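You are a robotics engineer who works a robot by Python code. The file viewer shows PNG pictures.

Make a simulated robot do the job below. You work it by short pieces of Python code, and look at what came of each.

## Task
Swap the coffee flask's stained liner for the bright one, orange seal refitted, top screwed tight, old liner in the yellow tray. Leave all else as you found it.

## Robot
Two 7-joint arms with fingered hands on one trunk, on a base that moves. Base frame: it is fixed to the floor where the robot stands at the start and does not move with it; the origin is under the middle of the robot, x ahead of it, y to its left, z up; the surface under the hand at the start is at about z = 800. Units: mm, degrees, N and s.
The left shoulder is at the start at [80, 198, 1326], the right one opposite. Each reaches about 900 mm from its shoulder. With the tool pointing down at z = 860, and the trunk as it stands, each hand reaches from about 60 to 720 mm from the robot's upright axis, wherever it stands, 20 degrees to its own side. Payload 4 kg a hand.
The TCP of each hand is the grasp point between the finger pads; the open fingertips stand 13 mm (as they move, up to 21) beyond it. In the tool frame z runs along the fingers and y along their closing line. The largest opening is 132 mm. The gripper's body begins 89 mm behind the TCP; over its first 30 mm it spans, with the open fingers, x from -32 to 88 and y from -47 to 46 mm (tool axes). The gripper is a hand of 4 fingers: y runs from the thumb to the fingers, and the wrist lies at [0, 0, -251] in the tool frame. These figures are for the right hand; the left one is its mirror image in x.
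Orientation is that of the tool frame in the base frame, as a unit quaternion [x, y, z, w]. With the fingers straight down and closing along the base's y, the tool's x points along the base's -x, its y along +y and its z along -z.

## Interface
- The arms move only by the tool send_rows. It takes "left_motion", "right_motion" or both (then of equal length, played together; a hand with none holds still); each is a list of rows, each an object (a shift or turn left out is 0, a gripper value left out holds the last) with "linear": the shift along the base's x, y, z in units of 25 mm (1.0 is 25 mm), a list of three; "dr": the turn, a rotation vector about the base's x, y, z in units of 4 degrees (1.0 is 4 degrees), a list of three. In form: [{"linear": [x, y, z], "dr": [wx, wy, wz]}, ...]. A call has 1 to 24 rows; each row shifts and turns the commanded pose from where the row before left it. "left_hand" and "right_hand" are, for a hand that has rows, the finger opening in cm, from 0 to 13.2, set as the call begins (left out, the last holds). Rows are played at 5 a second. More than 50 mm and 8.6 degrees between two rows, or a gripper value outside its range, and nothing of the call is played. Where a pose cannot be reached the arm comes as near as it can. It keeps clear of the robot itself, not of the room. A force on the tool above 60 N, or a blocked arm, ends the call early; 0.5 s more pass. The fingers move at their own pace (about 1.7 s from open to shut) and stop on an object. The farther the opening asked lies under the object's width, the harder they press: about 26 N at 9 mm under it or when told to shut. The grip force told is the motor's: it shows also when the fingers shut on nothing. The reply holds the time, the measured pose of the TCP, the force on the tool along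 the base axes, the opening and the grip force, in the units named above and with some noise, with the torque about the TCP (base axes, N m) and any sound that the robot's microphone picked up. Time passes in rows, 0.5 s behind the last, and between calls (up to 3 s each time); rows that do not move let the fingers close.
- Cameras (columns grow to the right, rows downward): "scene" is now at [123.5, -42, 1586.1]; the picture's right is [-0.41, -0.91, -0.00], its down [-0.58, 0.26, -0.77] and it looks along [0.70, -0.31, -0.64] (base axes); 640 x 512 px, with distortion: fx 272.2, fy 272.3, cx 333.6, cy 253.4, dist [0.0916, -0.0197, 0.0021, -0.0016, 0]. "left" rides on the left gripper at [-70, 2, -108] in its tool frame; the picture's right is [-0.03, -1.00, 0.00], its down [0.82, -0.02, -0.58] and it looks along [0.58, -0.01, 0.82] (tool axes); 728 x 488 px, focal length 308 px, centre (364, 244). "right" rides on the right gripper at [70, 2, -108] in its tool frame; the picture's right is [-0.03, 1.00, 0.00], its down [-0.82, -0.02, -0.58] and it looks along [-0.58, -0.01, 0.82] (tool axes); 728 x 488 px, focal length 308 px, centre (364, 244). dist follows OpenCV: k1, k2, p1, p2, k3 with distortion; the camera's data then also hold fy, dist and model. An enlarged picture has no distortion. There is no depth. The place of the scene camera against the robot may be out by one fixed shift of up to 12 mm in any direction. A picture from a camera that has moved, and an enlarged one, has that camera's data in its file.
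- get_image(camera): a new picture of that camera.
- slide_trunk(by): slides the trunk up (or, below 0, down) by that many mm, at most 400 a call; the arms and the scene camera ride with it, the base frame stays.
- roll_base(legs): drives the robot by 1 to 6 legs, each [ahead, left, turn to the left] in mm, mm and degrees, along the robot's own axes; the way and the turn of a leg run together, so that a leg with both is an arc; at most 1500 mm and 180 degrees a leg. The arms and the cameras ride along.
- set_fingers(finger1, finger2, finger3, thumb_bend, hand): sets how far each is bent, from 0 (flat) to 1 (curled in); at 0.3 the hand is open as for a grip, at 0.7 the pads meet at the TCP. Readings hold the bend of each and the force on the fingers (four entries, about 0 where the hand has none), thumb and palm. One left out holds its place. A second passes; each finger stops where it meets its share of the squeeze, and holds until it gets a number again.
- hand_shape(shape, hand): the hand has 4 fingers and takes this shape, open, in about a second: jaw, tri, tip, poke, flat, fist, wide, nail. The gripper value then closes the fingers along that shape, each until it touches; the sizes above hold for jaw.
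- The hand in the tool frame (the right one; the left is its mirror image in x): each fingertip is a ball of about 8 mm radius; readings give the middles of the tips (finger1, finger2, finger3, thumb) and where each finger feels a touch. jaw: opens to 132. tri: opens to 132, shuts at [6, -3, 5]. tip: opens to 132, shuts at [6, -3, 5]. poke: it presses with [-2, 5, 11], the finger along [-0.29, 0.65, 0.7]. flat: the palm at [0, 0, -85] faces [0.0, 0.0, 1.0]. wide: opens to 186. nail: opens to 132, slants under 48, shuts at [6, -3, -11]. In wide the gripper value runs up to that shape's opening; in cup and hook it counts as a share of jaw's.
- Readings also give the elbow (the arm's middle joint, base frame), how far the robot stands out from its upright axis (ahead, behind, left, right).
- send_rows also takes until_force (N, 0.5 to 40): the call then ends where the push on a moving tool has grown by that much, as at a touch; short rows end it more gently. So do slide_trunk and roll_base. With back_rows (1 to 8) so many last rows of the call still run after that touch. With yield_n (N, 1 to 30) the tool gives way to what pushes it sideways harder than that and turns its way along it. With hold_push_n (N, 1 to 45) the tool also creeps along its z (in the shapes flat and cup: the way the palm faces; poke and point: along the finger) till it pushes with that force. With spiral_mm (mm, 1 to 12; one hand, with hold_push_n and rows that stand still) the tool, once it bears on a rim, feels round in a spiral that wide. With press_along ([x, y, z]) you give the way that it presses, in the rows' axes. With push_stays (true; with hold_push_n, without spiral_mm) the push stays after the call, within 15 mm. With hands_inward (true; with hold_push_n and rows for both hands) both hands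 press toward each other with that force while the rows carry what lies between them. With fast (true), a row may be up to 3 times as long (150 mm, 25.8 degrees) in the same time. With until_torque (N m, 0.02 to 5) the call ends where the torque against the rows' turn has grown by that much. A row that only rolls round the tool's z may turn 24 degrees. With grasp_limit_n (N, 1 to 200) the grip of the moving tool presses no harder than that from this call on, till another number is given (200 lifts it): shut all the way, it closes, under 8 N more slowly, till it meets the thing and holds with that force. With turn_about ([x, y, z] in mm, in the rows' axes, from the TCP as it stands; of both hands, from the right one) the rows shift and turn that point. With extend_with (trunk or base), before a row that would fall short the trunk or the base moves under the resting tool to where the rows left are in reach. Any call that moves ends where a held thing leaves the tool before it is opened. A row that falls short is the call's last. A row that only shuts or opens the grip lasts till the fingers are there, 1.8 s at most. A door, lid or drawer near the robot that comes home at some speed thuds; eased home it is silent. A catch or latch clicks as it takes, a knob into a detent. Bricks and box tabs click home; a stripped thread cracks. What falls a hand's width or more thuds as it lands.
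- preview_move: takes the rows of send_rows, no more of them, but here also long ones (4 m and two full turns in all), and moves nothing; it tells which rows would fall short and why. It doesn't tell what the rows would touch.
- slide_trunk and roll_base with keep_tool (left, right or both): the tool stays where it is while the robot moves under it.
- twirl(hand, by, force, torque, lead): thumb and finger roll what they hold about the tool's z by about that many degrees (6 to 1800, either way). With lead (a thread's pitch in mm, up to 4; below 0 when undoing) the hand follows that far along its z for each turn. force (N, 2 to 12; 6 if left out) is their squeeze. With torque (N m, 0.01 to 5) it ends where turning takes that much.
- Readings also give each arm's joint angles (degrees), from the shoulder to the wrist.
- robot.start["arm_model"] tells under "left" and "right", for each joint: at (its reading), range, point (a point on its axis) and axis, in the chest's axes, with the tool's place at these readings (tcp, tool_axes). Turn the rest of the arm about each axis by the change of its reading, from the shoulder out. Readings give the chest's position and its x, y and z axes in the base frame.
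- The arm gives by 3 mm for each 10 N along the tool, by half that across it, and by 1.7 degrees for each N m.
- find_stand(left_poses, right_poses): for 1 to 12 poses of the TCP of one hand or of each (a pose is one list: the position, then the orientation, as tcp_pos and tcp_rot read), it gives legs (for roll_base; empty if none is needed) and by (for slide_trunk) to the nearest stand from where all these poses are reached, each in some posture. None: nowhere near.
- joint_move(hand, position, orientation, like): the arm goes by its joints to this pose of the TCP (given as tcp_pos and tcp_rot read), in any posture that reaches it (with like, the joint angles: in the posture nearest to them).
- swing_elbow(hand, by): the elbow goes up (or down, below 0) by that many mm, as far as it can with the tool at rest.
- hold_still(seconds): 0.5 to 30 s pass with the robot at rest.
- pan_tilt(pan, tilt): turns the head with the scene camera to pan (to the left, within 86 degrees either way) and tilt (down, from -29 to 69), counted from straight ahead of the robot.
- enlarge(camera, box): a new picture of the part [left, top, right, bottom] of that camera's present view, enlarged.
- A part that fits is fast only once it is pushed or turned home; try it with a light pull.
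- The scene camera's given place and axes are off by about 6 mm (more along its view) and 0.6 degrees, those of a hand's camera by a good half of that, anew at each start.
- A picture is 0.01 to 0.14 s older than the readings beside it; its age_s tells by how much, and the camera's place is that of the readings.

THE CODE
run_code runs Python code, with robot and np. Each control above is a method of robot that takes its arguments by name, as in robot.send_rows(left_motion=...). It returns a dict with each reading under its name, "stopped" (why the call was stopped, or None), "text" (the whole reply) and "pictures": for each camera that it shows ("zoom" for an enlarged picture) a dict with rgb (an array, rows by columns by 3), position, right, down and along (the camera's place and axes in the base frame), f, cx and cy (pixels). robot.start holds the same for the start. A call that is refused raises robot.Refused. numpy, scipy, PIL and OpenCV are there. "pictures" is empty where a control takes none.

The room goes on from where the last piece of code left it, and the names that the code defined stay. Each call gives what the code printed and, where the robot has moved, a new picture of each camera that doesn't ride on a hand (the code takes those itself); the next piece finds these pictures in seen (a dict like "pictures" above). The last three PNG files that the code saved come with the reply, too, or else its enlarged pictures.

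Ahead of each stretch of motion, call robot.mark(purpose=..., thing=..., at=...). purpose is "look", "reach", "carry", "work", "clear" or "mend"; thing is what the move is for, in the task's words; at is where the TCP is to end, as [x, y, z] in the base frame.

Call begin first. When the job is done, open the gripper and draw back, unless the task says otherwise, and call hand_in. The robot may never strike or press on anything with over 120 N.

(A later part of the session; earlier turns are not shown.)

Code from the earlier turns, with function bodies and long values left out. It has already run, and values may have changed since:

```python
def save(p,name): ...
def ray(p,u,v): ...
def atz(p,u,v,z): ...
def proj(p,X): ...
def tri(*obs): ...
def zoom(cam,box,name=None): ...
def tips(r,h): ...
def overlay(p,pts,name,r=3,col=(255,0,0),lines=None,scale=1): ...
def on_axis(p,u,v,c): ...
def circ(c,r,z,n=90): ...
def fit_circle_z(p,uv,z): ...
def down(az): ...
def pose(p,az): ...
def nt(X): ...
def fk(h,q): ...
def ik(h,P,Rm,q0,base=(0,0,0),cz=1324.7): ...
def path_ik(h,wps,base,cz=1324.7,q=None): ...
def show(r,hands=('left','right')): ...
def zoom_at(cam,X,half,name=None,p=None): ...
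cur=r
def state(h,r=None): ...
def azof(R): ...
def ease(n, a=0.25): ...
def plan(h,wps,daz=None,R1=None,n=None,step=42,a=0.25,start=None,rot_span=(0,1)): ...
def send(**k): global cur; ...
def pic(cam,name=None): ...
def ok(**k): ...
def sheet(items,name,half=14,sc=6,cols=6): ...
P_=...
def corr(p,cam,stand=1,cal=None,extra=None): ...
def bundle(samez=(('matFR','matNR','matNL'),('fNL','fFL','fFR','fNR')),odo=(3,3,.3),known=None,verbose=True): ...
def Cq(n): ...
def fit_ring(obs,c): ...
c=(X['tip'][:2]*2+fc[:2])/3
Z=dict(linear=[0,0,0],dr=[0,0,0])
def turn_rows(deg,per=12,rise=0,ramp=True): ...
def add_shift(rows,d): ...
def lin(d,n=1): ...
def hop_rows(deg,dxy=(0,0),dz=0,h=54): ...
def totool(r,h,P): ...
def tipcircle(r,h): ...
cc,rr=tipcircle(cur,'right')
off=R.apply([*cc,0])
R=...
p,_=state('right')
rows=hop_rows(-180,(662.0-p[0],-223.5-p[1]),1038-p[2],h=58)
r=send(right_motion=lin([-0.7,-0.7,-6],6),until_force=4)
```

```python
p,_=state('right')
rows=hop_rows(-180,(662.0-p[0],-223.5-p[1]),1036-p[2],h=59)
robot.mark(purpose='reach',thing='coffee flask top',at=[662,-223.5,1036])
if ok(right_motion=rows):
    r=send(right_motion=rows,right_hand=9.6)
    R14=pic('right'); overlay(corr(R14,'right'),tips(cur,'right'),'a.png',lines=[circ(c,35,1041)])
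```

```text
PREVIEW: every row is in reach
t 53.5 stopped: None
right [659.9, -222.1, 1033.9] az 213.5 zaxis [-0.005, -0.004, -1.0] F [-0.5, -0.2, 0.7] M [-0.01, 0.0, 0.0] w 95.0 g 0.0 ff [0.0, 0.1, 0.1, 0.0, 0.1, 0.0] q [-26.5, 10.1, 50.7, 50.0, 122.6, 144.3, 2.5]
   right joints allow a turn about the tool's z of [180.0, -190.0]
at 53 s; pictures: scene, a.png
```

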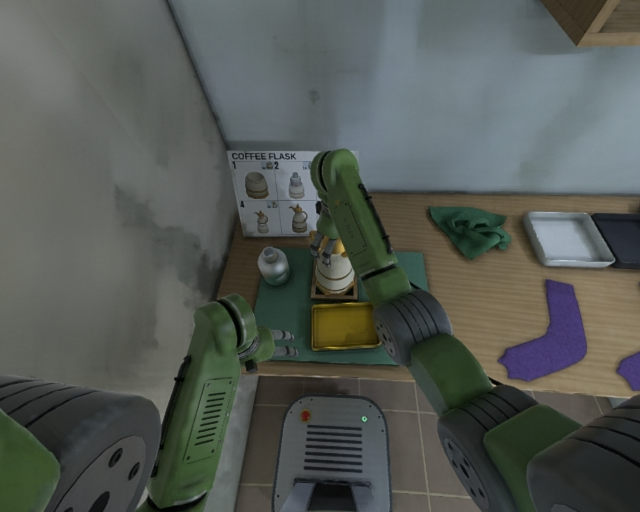

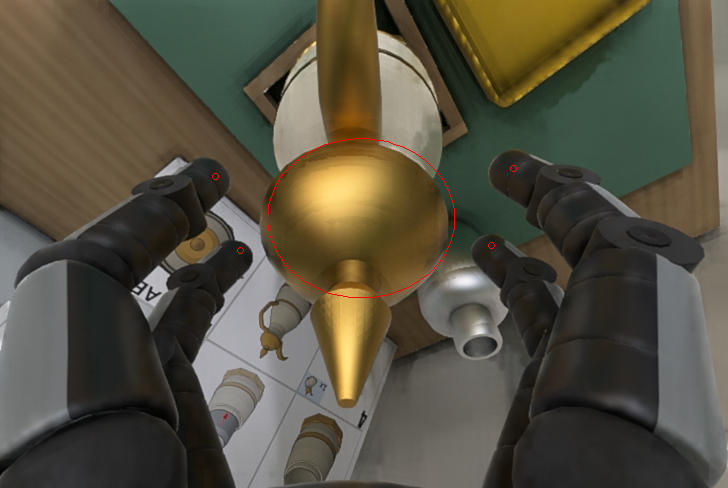

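```python
r=send(right_motion=lin([0.7,-2.2,3])+[Z]*5,right_hand=4.0); print(r['right_fingertips']); R15=pic('right','a.png'); cur15=cur
cc,rr=tipcircle(cur,'right'); p,R=state('right'); off=R.apply([*cc,0]); print(cc,rr,p+off)
```

```text
t 55.7 stopped: None
right [663.8, -224.9, 1034.3] az 213.5 zaxis [-0.01, -0.001, -1.0] F [-0.5, 0.4, -3.0] M [0.15, 0.0, -0.03] w 48.3 g 24.3 ff [21.7, 20.8, 20.4, 0.0, 19.6, 0.0] q [-26.0, 10.3, 51.0, 49.5, 122.5, 144.7, 1.8]
   left_mean force [-0.06, 0.15, -0.12]
   right_mean force [-0.36, 1.01, -0.3]
   right_touch [[16.2, 25.5, 2.6], [-15.3, 27.6, 3.1], [-16.4, -26.6, 3.3], [16.8, -30.3, -4.3]]
   right joints allow a turn about the tool's z of [180.0, -190.0]
[[18.2, 28.7, 4.8], [-18.7, 30.0, 3.9], [-18.4, -29.8, 4.0], [18.3, -32.5, 4.3]]
[ 0.4 -0.9] 35.42715495307392 [ 663.9 -225.9 1034.3]
at 56 s; pictures: scene, a.png
```

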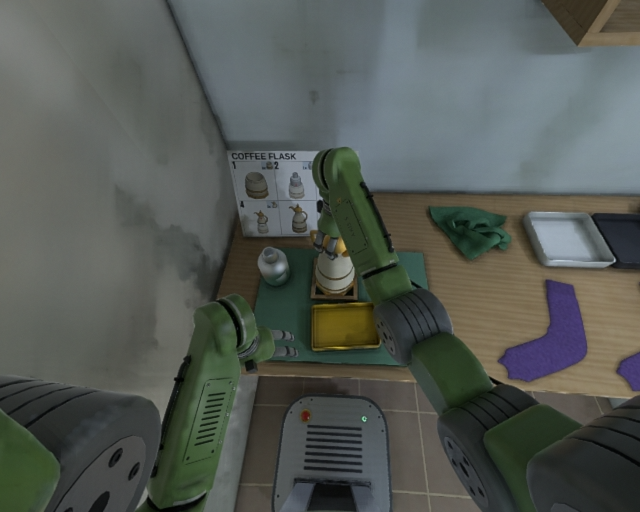

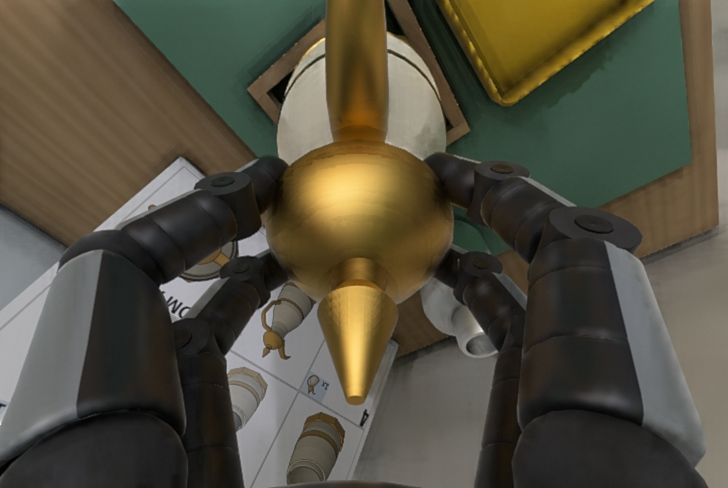

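```python
robot.mark(purpose='work',thing='coffee flask top',at=[662.5,-224,1038])
rows=add_shift(turn_rows(95,per=16,rise=4.5),[-1,0.7,0])+[Z,Z]
r=send(right_motion=rows,turn_about=[float(off[0]),float(off[1]),0],until_torque=3.0)
pic('right','a.png'); zoom_at('scene',[620,-205,900],22,'c.png');
```

```text
t 57.9 stopped: None
right [663.2, -226.0, 1039.8] az 308.2 zaxis [0.003, 0.005, -1.0] F [0.9, 0.5, -8.0] M [0.1, -0.07, -0.03] w 48.4 g 24.2 ff [21.6, 21.2, 20.3, 0.0, 19.5, 0.0] q [-25.7, 5.3, 66.5, 34.5, 130.2, 134.6, -85.8]
   left_mean force [-0.25, 0.49, 0.12]
   right_mean force [0.12, 0.2, -8.67]
   right_touch [[16.8, 25.9, 1.5], [-15.9, 26.4, 2.3], [-16.0, -25.7, 3.0], [16.4, -29.7, -3.6]]
   right joints allow a turn about the tool's z of [280.0, -90.0]
at 58 s; pictures: scene, a.png, c.png
```

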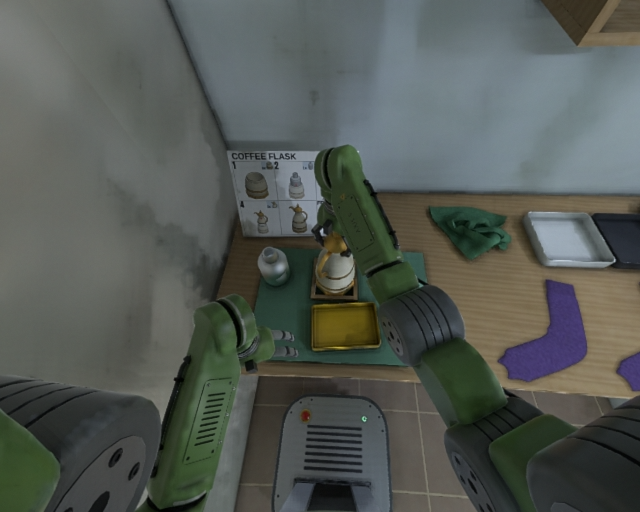

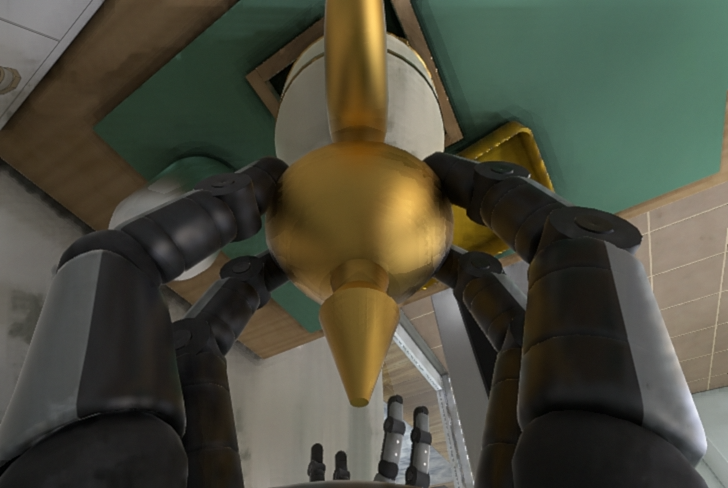

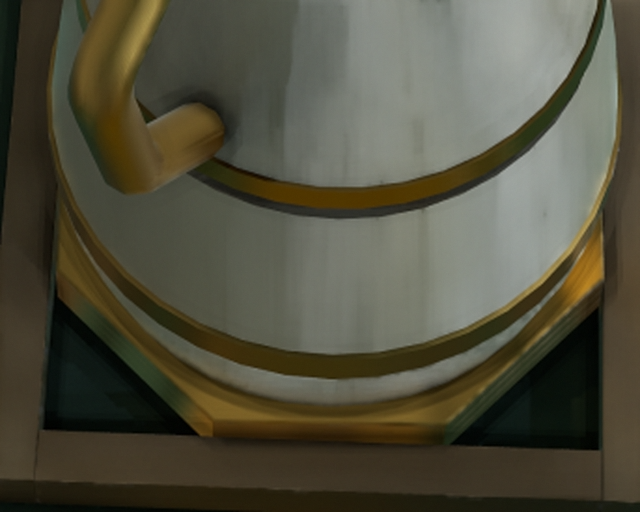

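```python
p,R=state('right'); off=R.apply([*cc,0])
rows=add_shift(turn_rows(87,per=16,rise=-1.5),[-0.5,1.5,0])+[Z,Z]
if ok(right_motion=rows):
    r=send(right_motion=rows,turn_about=[float(off[0]),float(off[1]),0],until_torque=3.0)
    pic('right','a.png'); zoom_at('scene',[620,-205,900],22,'c.png');
```

```text
PREVIEW: every row is in reach
t 60.2 stopped: None
right [664.2, -224.2, 1036.6] az 35.4 zaxis [-0.002, 0.006, -1.0] F [-0.1, -0.6, -8.6] M [0.01, -0.09, -0.01] w 48.0 g 22.2 ff [20.9, 20.6, 21.2, 0.0, 18.5, 0.0] q [-25.9, 4.2, 76.8, 19.8, 136.2, 125.4, -166.9]
   left_mean force [-0.03, 0.35, -0.08]
   right_mean force [0.01, -0.07, -8.18]
   right_touch [[17.1, 25.6, 3.1], [-15.8, 26.1, 2.8], [-15.8, -25.3, 2.8], [16.4, -30.0, -4.6]]
   right joints allow a turn about the tool's z of [360.0, -10.0]
at 60 s; pictures: scene, a.png, c.png
```

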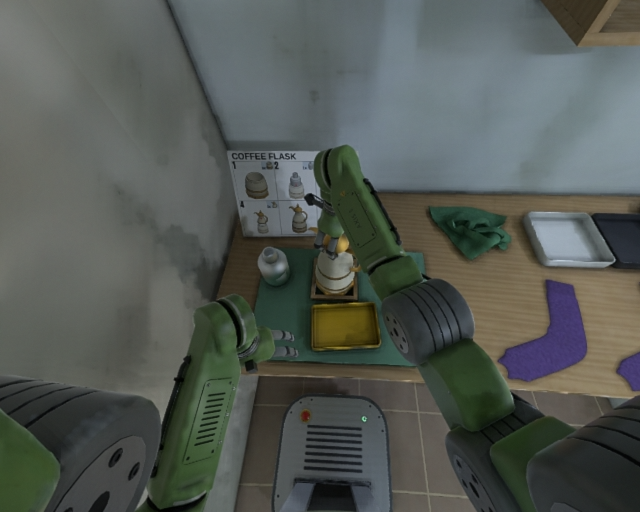

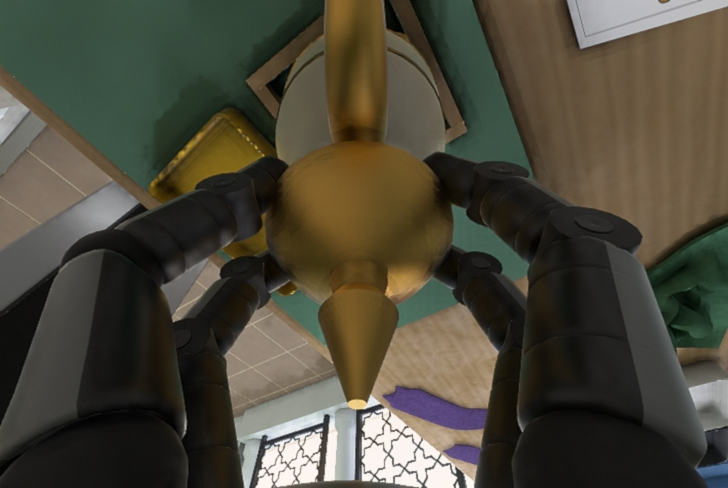

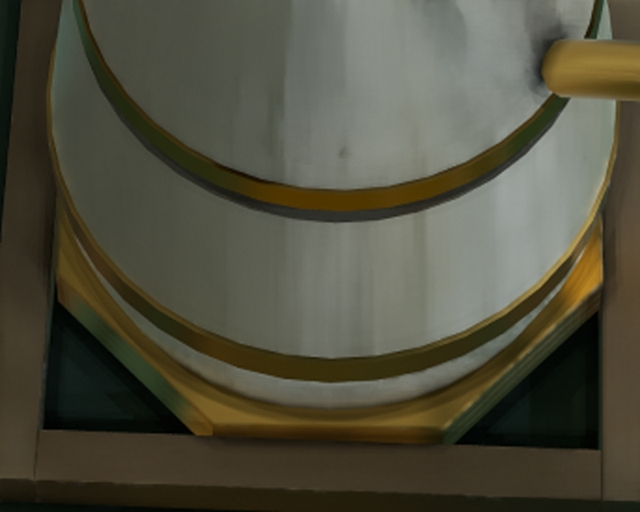

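```python
r=send(right_motion=lin([-0.7,0.3,-5],4),until_force=5)
p,_=state('right')
rows=hop_rows(-358,(662.5-p[0],-222.0-p[1]),1039-p[2],h=62)
print(len(rows))
robot.mark(purpose='reach',thing='coffee flask top',at=[662.5,-222,1038])
if r['right_contact_force'][2]>-6 and ok(right_motion=rows):
    r=send(right_motion=rows,right_hand=9.6)
    R16=pic('right'); overlay(corr(R16,'right'),tips(cur,'right'),'a.png',lines=[circ(c,35,1042)])
```

```text
t 61.5 stopped: None
right [662.8, -224.8, 1035.2] az 35.4 zaxis [0.001, 0.004, -1.0] F [0.1, 1.3, -2.0] M [0.04, -0.09, -0.04] w 47.8 g 22.4 ff [19.9, 19.5, 20.5, 0.1, 18.6, 0.1] q [-25.8, 4.0, 77.5, 18.2, 137.3, 123.7, -165.8]
   right_touch [[15.4, 25.7, 2.7], [-15.2, 26.4, 2.5], [-16.5, -25.9, 2.5], [15.1, -30.3, -4.9]]
   right joints allow a turn about the tool's z of [360.0, -10.0]
24
PREVIEW: every row is in reach
t 68.2 stopped: None
right [661.4, -222.0, 1039.8] az 37.7 zaxis [-0.001, 0.004, -1.0] F [0.8, 0.6, 0.3] M [-0.01, 0.02, 0.03] w 95.1 g 0.0 ff [0.0, 0.1, 0.0, 0.0, 0.0, 0.1] q [-26.3, 16.5, 34.3, 65.8, 111.1, 158.5, 166.4]
   right joints allow a turn about the tool's z of [10.0, -360.0]
at 68 s; pictures: scene, a.png
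```

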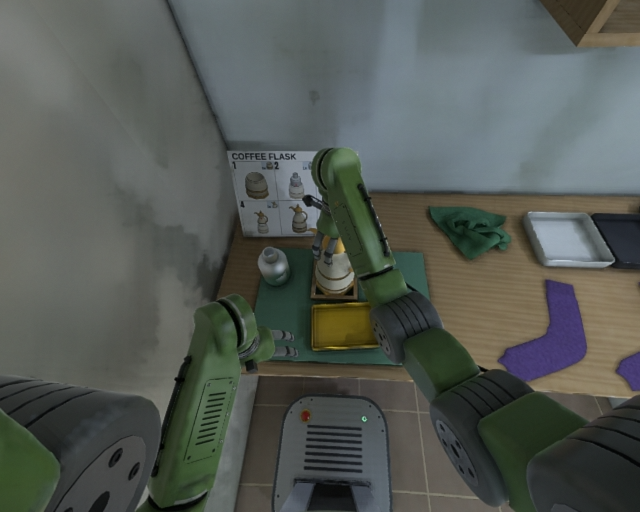

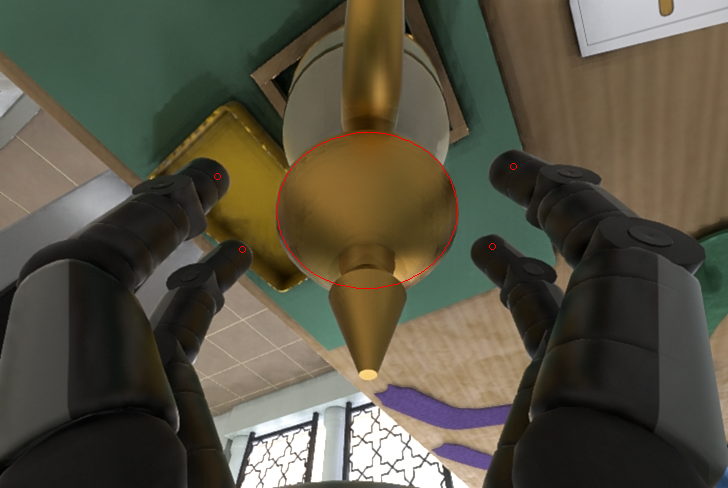

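```python
r=send(right_motion=lin([2.3,-1.3,-3.5])+[Z]*5,right_hand=4.0); print(r['right_fingertips']); R17=pic('right','a.png'); cur17=cur
cc,rr=tipcircle(cur,'right'); p,R=state('right'); off=R.apply([*cc,0]); print(cc,rr,p+off)
robot.mark(purpose='work',thing='coffee flask top',at=[662.5,-223,1040])
rows=turn_rows(70,per=14,rise=4.0)+[Z,Z]
r=send(right_motion=rows,turn_about=[float(off[0]),float(off[1]),0],until_torque=3.0)
pic('right','b.png'); zoom_at('scene',[620,-205,900],22,'c.png');
```

```text
t 70.3 stopped: None
right [662.8, -223.7, 1033.7] az 37.7 zaxis [0.0, 0.0, -1.0] F [-0.4, -0.6, -0.8] M [-0.14, -0.07, -0.09] w 47.7 g 21.7 ff [20.8, 20.0, 19.6, 0.0, 19.9, 0.1] q [-26.3, 17.4, 31.9, 66.7, 112.5, 156.5, 168.0]
   left_mean force [-0.05, 0.08, -0.05]
   right_mean force [0.09, -0.55, -0.04]
   right_touch [[16.1, 26.2, 3.4], [-16.5, 25.0, 2.5], [-15.9, -25.2, 3.2], [15.8, -30.8, -5.7]]
   right joints allow a turn about the tool's z of [10.0, -360.0]
[[18.3, 29.1, 5.2], [-17.6, 28.8, 3.9], [-17.6, -28.9, 4.5], [19.2, -31.3, 4.0]]
[ 1.7 -0.7] 34.70072178520646 [ 663.7 -222.1 1033.7]
t 72.5 stopped: None
right [665.4, -222.5, 1035.9] az 107.6 zaxis [-0.004, -0.002, -1.0] F [0.4, -0.3, -1.3] M [-0.02, 0.0, -0.02] w 47.4 g 20.7 ff [20.5, 18.8, 19.1, 0.0, 17.3, 0.1] q [-26.4, 13.2, 44.1, 55.7, 119.0, 148.8, 104.6]
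   left_mean force [0.04, -0.18, -0.09]
   right_mean force [0.16, -0.1, -1.95]
   right_touch [[16.1, 25.7, 3.1], [-16.1, 25.5, 3.1], [-16.2, -25.2, 2.6], [16.7, -31.3, -5.5]]
   right joints allow a turn about the tool's z of [80.0, -290.0]
at 73 s; pictures: scene, a.png, b.png, c.png
```

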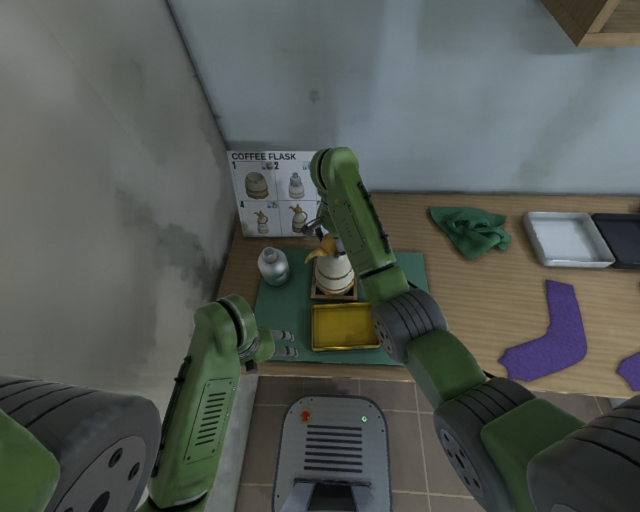

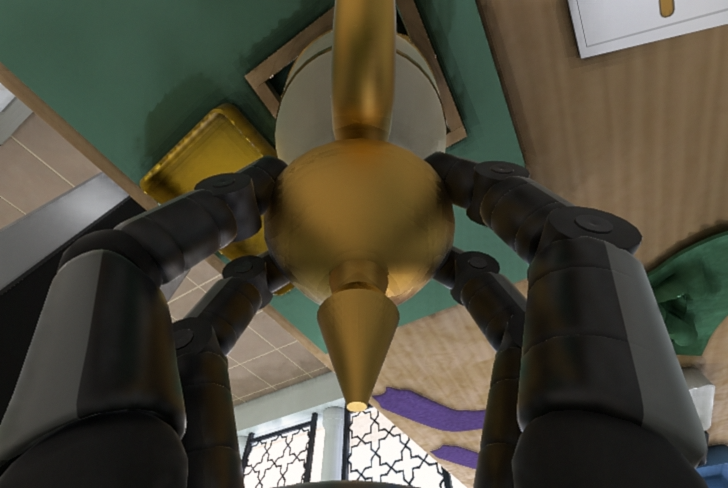

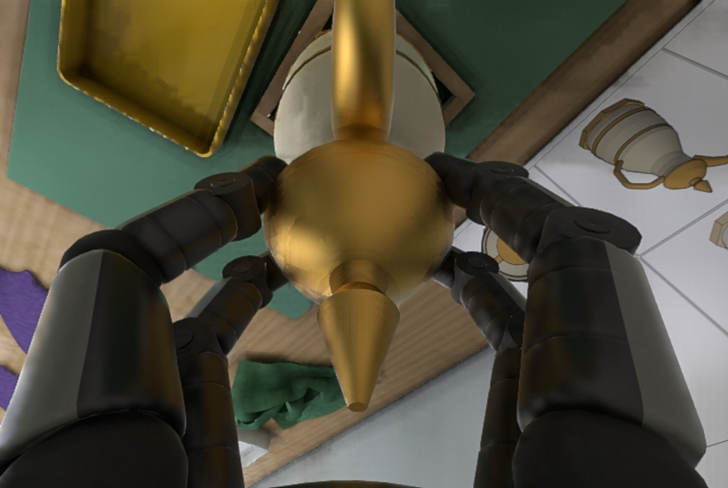

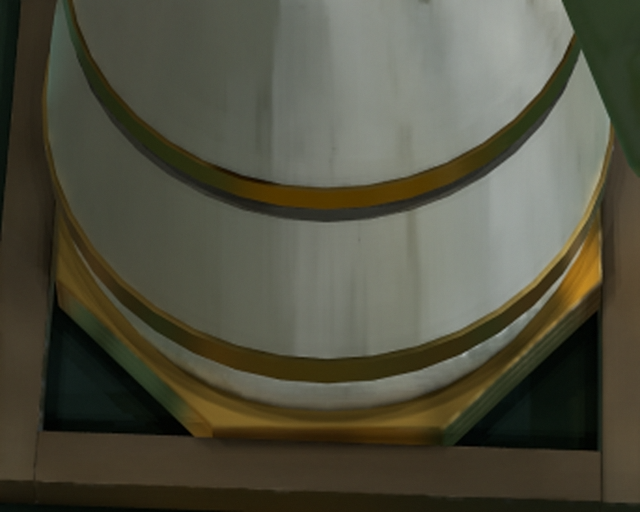

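```python
p,R=state('right'); off=R.apply([*cc,0]); print(p+off)
rows=add_shift(turn_rows(90,per=16,rise=4.0),[-1.5,-0.5,0])+[Z,Z]
r=send(right_motion=rows,turn_about=[float(off[0]),float(off[1]),0],until_torque=3.0)
pic('right','b.png'); zoom_at('scene',[620,-205,900],22,'c.png');
```

```text
[ 664.2 -221.1 1035.9]
t 74.8 stopped: None
right [664.0, -221.0, 1041.2] az 197.6 zaxis [-0.006, -0.001, -1.0] F [-0.5, -0.3, -7.8] M [0.08, -0.06, -0.02] w 47.4 g 22.0 ff [20.0, 19.7, 19.3, 0.1, 18.5, 0.0] q [-26.6, 7.6, 60.3, 40.0, 127.2, 138.3, 23.0]
   left_mean force [0.02, 0.2, 0.18]
   right_mean force [0.27, 0.14, -8.54]
   right_touch [[16.0, 25.3, 2.0], [-15.9, 25.1, 3.1], [-16.3, -24.9, 2.7], [16.1, -31.3, -5.8]]
   right joints allow a turn about the tool's z of [170.0, -200.0]
at 75 s; pictures: scene, b.png, c.png
```

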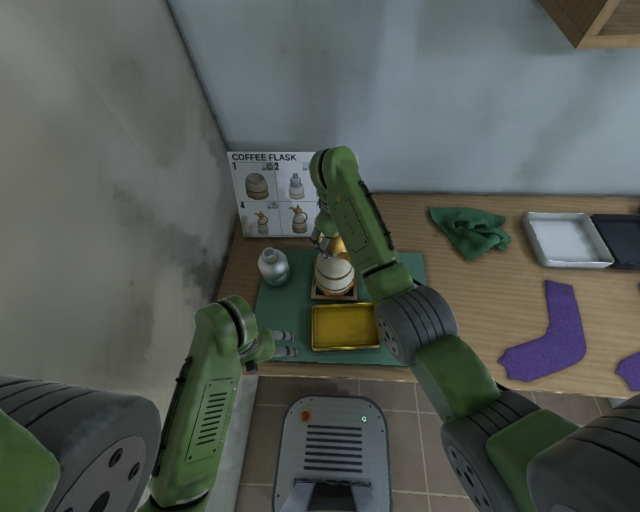

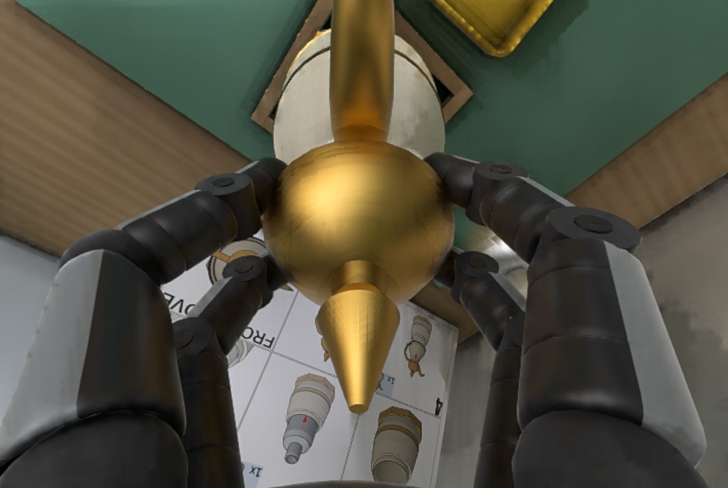

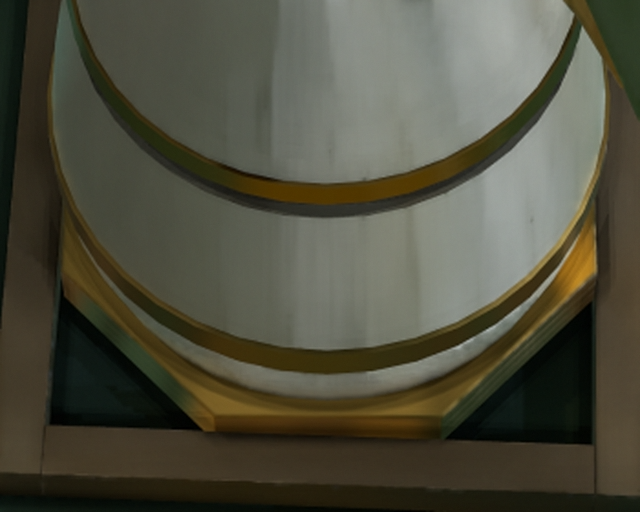

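```python
def gapprof(name=None):
    z=zoom_at('scene',[612,-203,900],20,name); q=corr(z,'scene')
    u=int(proj(q,[612,-203,900])[0]); im=np.array(z['rgb']).astype(float)[:,u-15:u+15].mean(1)
    sat=im[:,0]-im[:,2]; g=im.sum(1)
    e=np.where(np.diff((sat>25).astype(int))!=0)[0]
    return z['f'],e.tolist(),np.round(np.diff(e)/z['f']*830,2).tolist()
print(gapprof('a.png'))
p,R=state('right'); off=R.apply([*cc,0]); print(p+off)
rows=add_shift(turn_rows(100,per=16,rise=-0.5),[0,-1.5,0])+[Z,Z]
r=send(right_motion=rows,turn_about=[float(off[0]),float(off[1]),0],until_torque=3.0)
print(gapprof('b.png'))
```

```text
(4358.6, [142, 166, 330, 356, 385, 425, 440, 472], [4.57, 31.23, 4.95, 5.52, 7.62, 2.86, 6.09])
[ 662.6 -222.2 1041.2]
t 77.3 stopped: None
right [660.7, -220.7, 1043.3] az 297.5 zaxis [0.002, -0.001, -1.0] F [0.0, 0.4, -2.1] M [-0.01, 0.02, -0.01] w 47.4 g 22.0 ff [20.7, 19.3, 19.5, 0.1, 18.4, 0.0] q [-26.4, 4.3, 73.7, 24.7, 134.0, 128.5, -70.3]
   left_mean force [-0.08, 0.38, -0.09]
   right_mean force [-0.03, 0.23, -1.6]
   right_touch [[15.2, 24.4, 2.0], [-16.4, 25.5, 2.3], [-16.4, -24.9, 3.1], [15.6, -30.7, -7.3]]
   right joints allow a turn about the tool's z of [270.0, -110.0]
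(4358.6, [133, 157, 339, 365, 394, 424, 433, 472], [4.57, 34.66, 4.95, 5.52, 5.71, 1.71, 7.43])
at 77 s; pictures: scene, a.png, b.png
```

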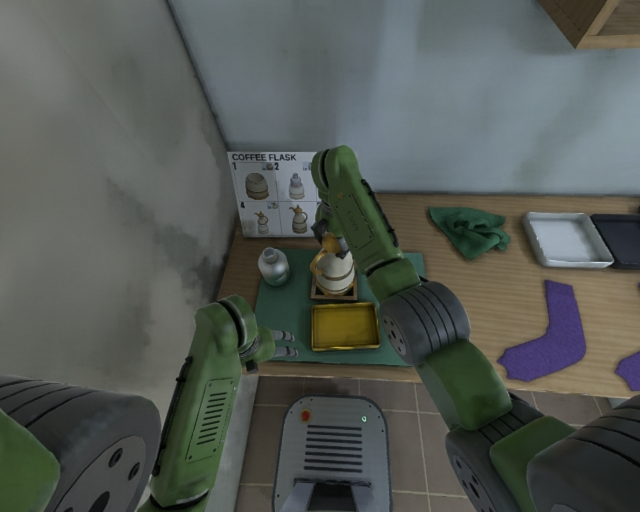

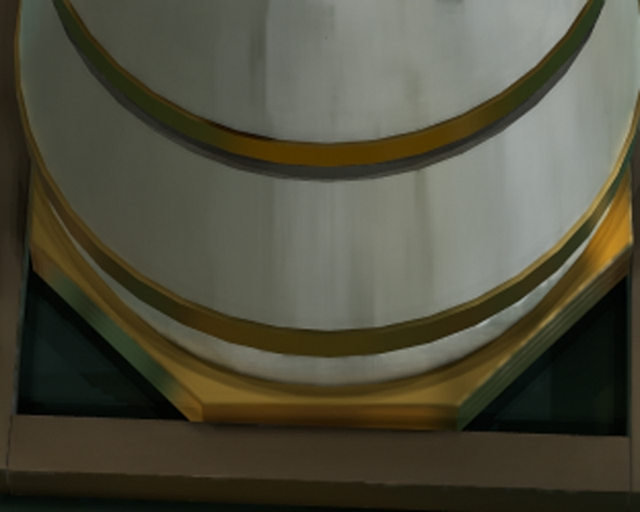

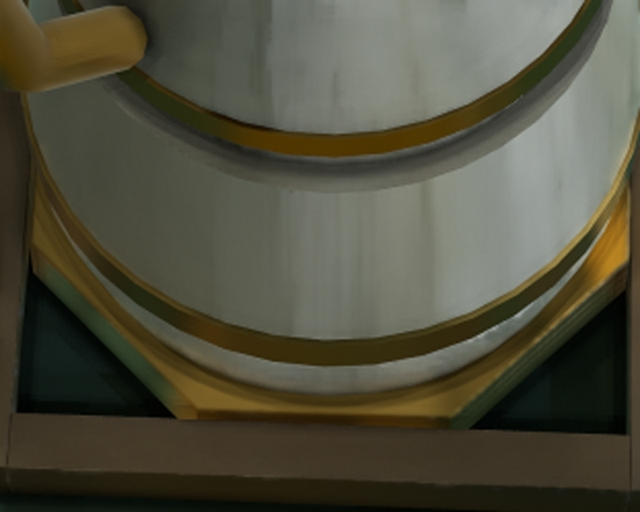

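```python
curFree=cur; RFree=pic('right'); SZFree=zoom_at('scene',[664,-222,930],50)
p,R=state('right'); topc=p+R.apply([*cc,0]); print(topc)
robot.mark(purpose='carry',thing='coffee flask top',at=[590,-450,1110])
rows=[dict(linear=[0,0,z/25],dr=[0,0,0]) for z in (4,7,10,13,15,14,9)]
if ok(right_motion=rows):
    r=send(right_motion=rows)
    RUp=pic('right','a.png'); SZUp=zoom_at('scene',[664,-222,960],55,'b.png'); curUp=cur
```

```text
[ 662.1 -221.9 1043.3]
PREVIEW: every row is in reach
t 79.9 stopped: None
right [662.2, -222.4, 1115.1] az 297.3 zaxis [0.002, -0.001, -1.0] F [0.0, 0.4, -1.8] M [0.01, -0.01, 0.02] w 47.4 g 21.1 ff [20.6, 18.6, 19.4, 0.0, 17.1, 0.1] q [-26.4, 7.7, 83.0, 18.2, 126.3, 139.6, -77.9]
   right_touch [[16.0, 24.8, 1.3], [-16.0, 25.7, 2.3], [-16.2, -25.3, 3.0], [16.5, -31.1, -7.4]]
   right joints allow a turn about the tool's z of [270.0, -100.0]
at 80 s; pictures: scene, a.png, b.png
```

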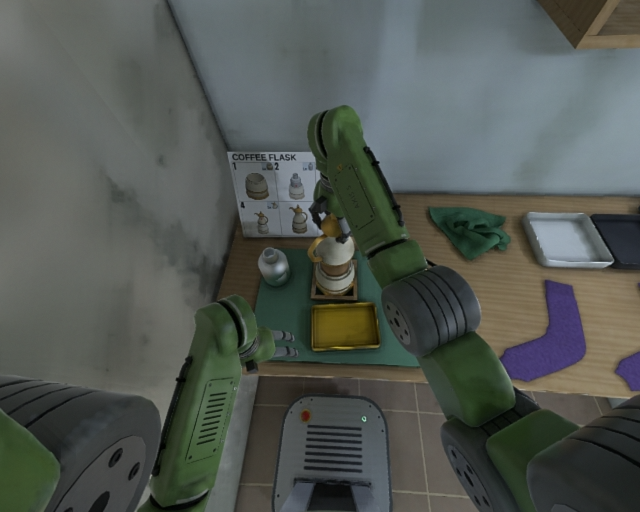

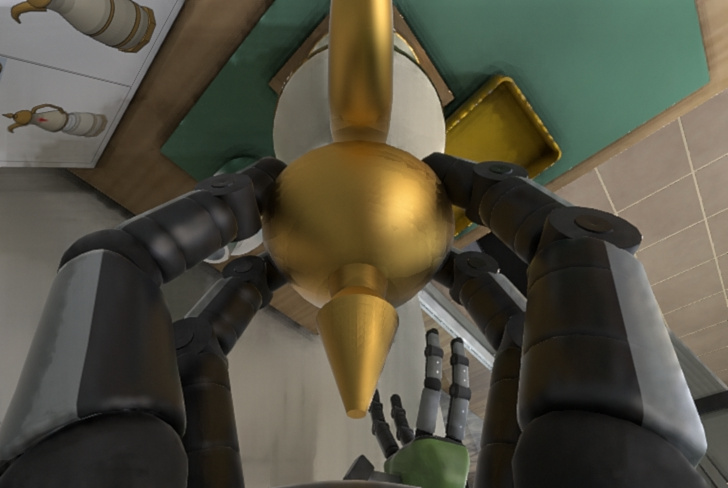

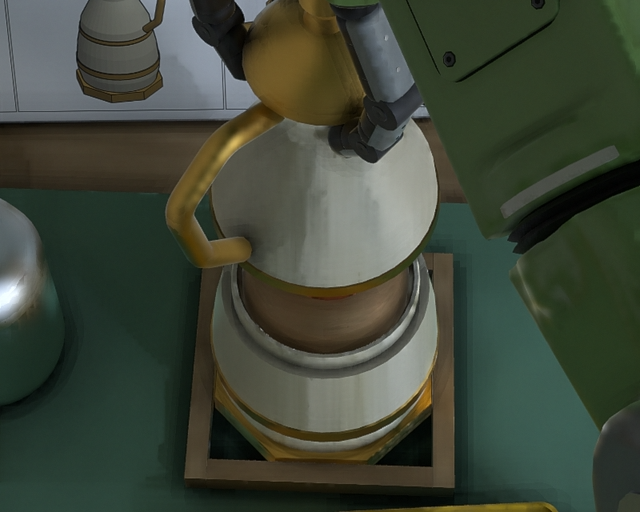

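```python
robot.mark(purpose='carry',thing='coffee flask top',at=[582,-440,1110])
rows=plan('right',[[632,-330,1115],[582,-440,1110]],daz=0,step=36)
if ok(right_motion=rows):
    r=send(right_motion=rows)
    RP=pic('right','a.png'); SO=zoom_at('scene',[662,-222,910],42,'b.png'); SO2=zoom_at('scene',[662,-222,950],22,'c.png')
```

```text
PREVIEW: every row is in reach
t 82.2 stopped: None
right [581.8, -440.8, 1109.8] az 297.5 zaxis [0.0, -0.0, -1.0] F [-0.3, 0.5, -2.0] M [-0.03, -0.02, 0.03] w 47.8 g 20.7 ff [19.8, 17.8, 19.1, 0.1, 16.2, 0.0] q [1.8, -5.2, 92.0, 24.8, 122.2, 145.2, -110.4]
   right_touch [[15.9, 24.2, 2.2], [-15.8, 24.1, 2.3], [-15.5, -25.0, 3.0], [17.0, -31.4, -7.9]]
   right joints allow a turn about the tool's z of [290.0, -60.0]
at 82 s; pictures: scene, a.png, b.png, c.png
```

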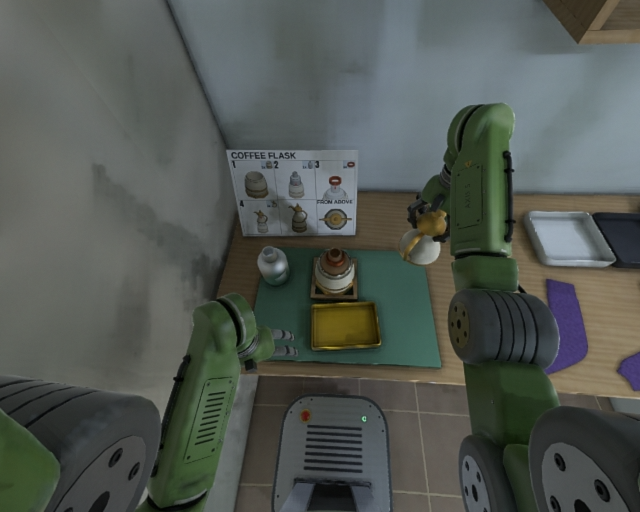

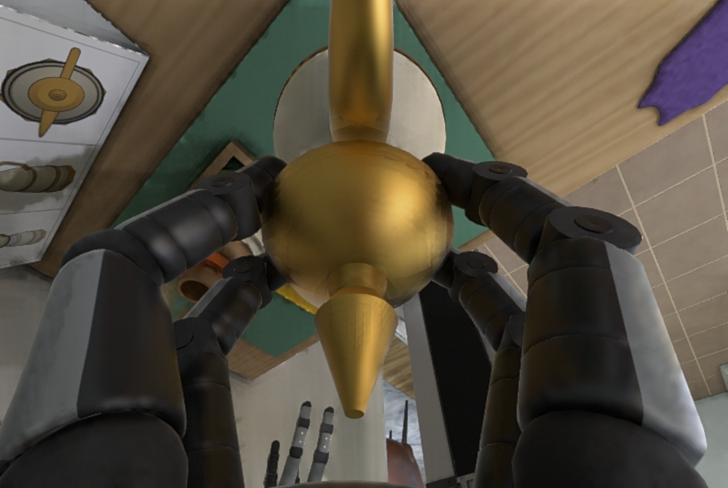

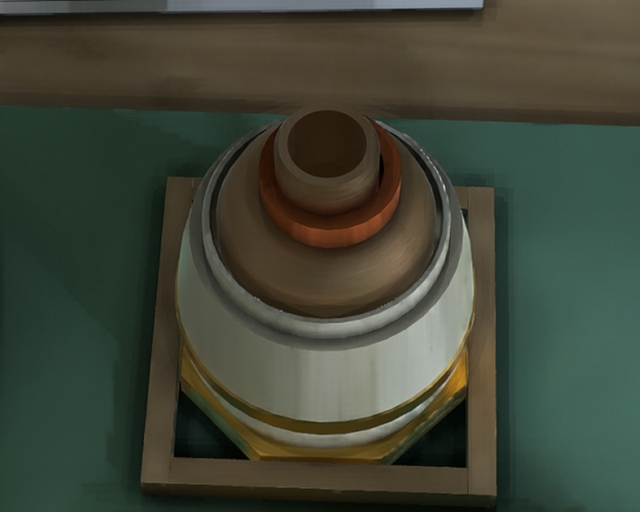

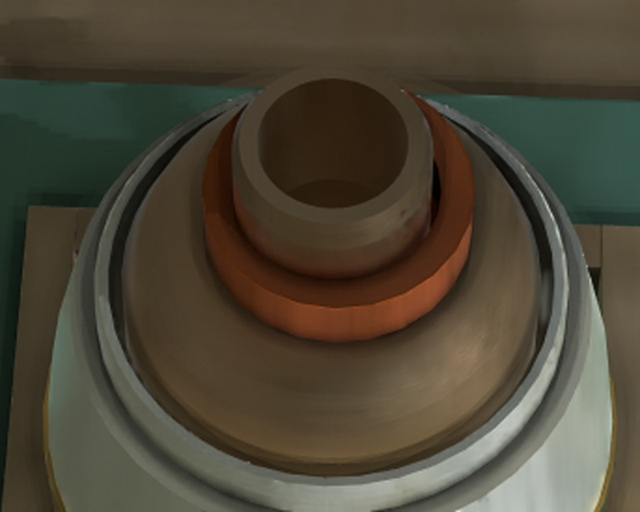

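```python
q=corr(SO2,'scene')
def fit_on_x(q,uv,c0,zs=np.arange(800,1100,0.25)):
    # height at which the circle's centre lies on the flask's axis along the view
    best=None; d=np.array(c0)-q['position'][:2]; d/=np.linalg.norm(d)
    for z in zs:
        cc_,r_,e_=fit_circle_z(q,uv,z); m=abs((cc_-c0)@d)
        if best is None or m<best[0]: best=(m,z,cc_,r_,e_)
    return best[1:]
c0=np.array([662.0,-222.5])
F=dict(neck_in=[(258,143),(275,100),(332,78),(385,97),(407,145),(385,190),(333,209),(280,190)],
 neck_out=[(238,145),(260,197),(333,224),(400,198),(424,148)],
 ring_top=[(203,195),(222,255),(280,298),(335,308),(395,296),(452,255),(473,195),(445,120)],
 ring_bot=[(222,285),(280,330),(335,342),(395,331),(450,290)],
 lip_in=[(107,270),(130,365),(215,448),(335,479),(450,452),(535,365),(554,280),(520,180),(150,175)],
 lip_out=[(95,270),(120,375),(210,458),(335,487),(455,460),(545,372),(565,280)])
for k,uv in F.items(): print(k,fit_on_x(q,uv,c0))
q2=corr(SO,'scene')
print([atz(q2,u,v,833) for u,v in [(141,482),(496,495),(494,187),(167,177)]], np.mean([atz(q2,u,v,833) for u,v in [(141,482),(496,495),(494,187),(167,177)]],0))
print('neck in RP',proj(corr(RP,'right'),[662,-222.5,975]))
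zoom('right',[150,225,290,319],'a.png');
```

```text
neck_in (np.float64(988.5), array([ 661.7, -223.2]), np.float64(14.9), np.float64(0.18))
neck_out (np.float64(988.0), array([ 661.8, -222.9]), np.float64(18.3), np.float64(0.06))
ring_top (np.float64(970.5), array([ 661.3, -224.2]), np.float64(27.2), np.float64(0.18))
ring_bot (np.float64(957.0), array([ 661.3, -224.4]), np.float64(27.4), np.float64(0.05))
lip_in (np.float64(934.0), array([ 661.7, -223.3]), np.float64(46.5), np.float64(0.3))
lip_out (np.float64(935.0), array([ 661.8, -223.1]), np.float64(49.1), np.float64(0.27))
[array([ 622.1, -125.1,  833. ]), array([ 563.9, -262.6,  833. ]), array([ 701.9, -321. ,  833. ]), array([ 759.9, -182.9,  833. ])] [ 662.  -222.9  833. ]
neck in RP [204.3 284.6]
at 82 s; pictures: a.png
```

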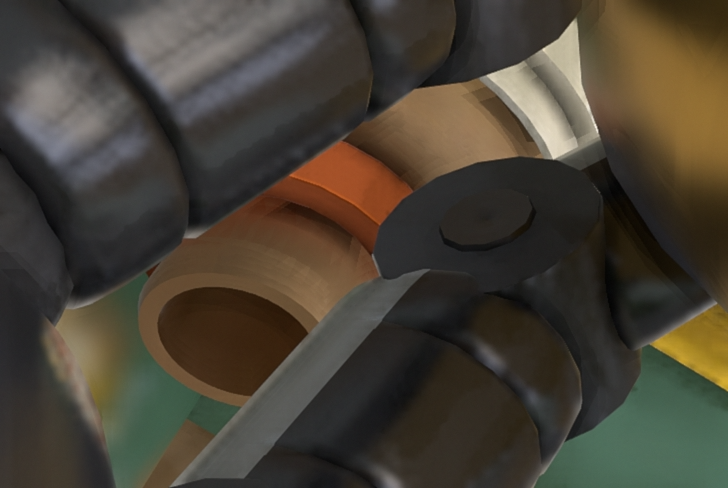

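```python
RPz=zoom('right',[150,225,290,319])
robot.mark(purpose='reach',thing='orange seal',at=[662,-223,1035])
rows=plan('left',[[545,-70,1030],[662,-223,1038]],R1=down(158),step=40)
if ok(left_motion=rows):
    r=send(left_motion=rows,left_hand=9.0)
    L2=pic('left','a.png'); curL2=cur; LZ2=zoom('left',[230,20,500,201],'b.png'); SL2=zoom_at('scene',[662,-222,980],45,'c.png')
```

```text
PREVIEW: every row is in reach
t 84.9 stopped: None
left [660.6, -225.6, 1037.2] az 157.7 zaxis [-0.003, 0.005, -1.0] F [-0.2, -1.0, -0.3] M [0.02, -0.01, 0.0] w 90.9 g 0.1 ff [0.1, 0.0, 0.0, 0.0, 0.1, 0.0] q [-22.2, 4.3, 56.5, 50.7, 121.6, 145.6, -125.1]
   right_touch [[16.7, 25.4, 1.3], [-16.4, 23.7, 2.0], [-15.9, -24.9, 2.3], [16.0, -31.4, -7.0]]
   left joints allow a turn about the tool's z of [60.0, -310.0]
at 85 s; pictures: scene, a.png, b.png, c.png
```

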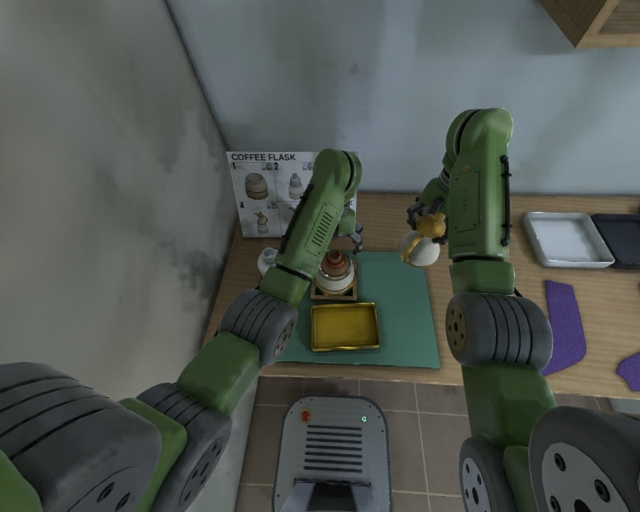

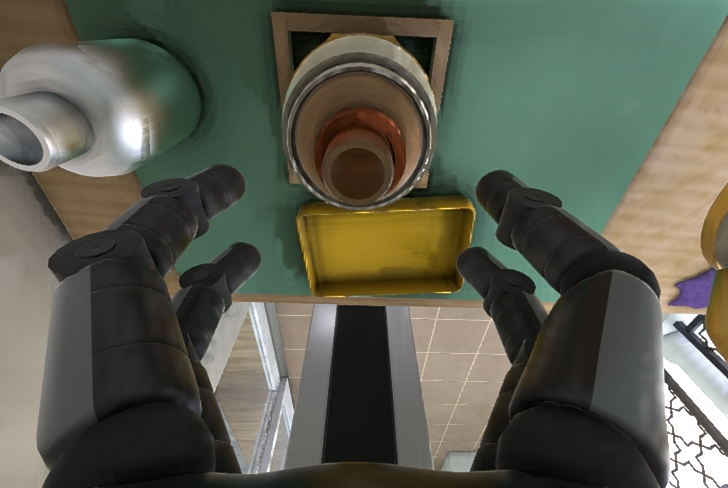

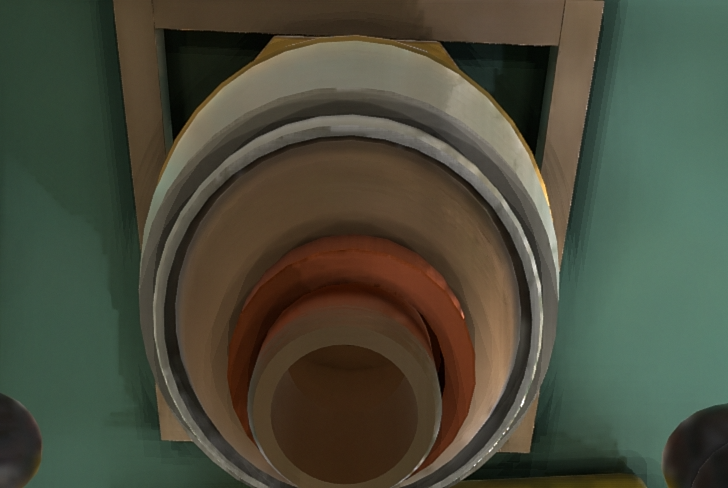

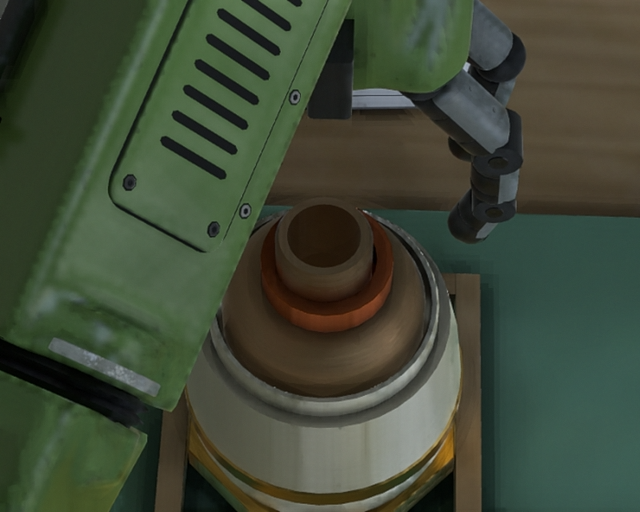

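```python
LZ2b=zoom('left',[255,0,475,147]); LZ2c=zoom('left',[0,30,220,177],'b.png'); LZ2d=zoom('left',[300,110,420,210],'c.png')
P_.update(L2=(L2,'left',1),LZ2=(LZ2,'left',1),SO=(SO,'scene',1),SO2=(SO2,'scene',1),LZ2b=(LZ2b,'left',1),LZ2c=(LZ2c,'left',1),LZ2d=(LZ2d,'left',1),RPz=(RPz,'right',1))
items=[('FL',LZ2b,57,41),('FR',LZ2b,659,65),('NL',LZ2,161,439),('NR',LZ2,530,452)]+[(k,SO,*uv) for k,uv in dict(fNL=(141,482),fNR=(496,495),fFR=(494,187),fFL=(167,177)).items()]
sheet(items,'a.png')
```

```text
at 85 s; pictures: b.png, c.png, a.png
```

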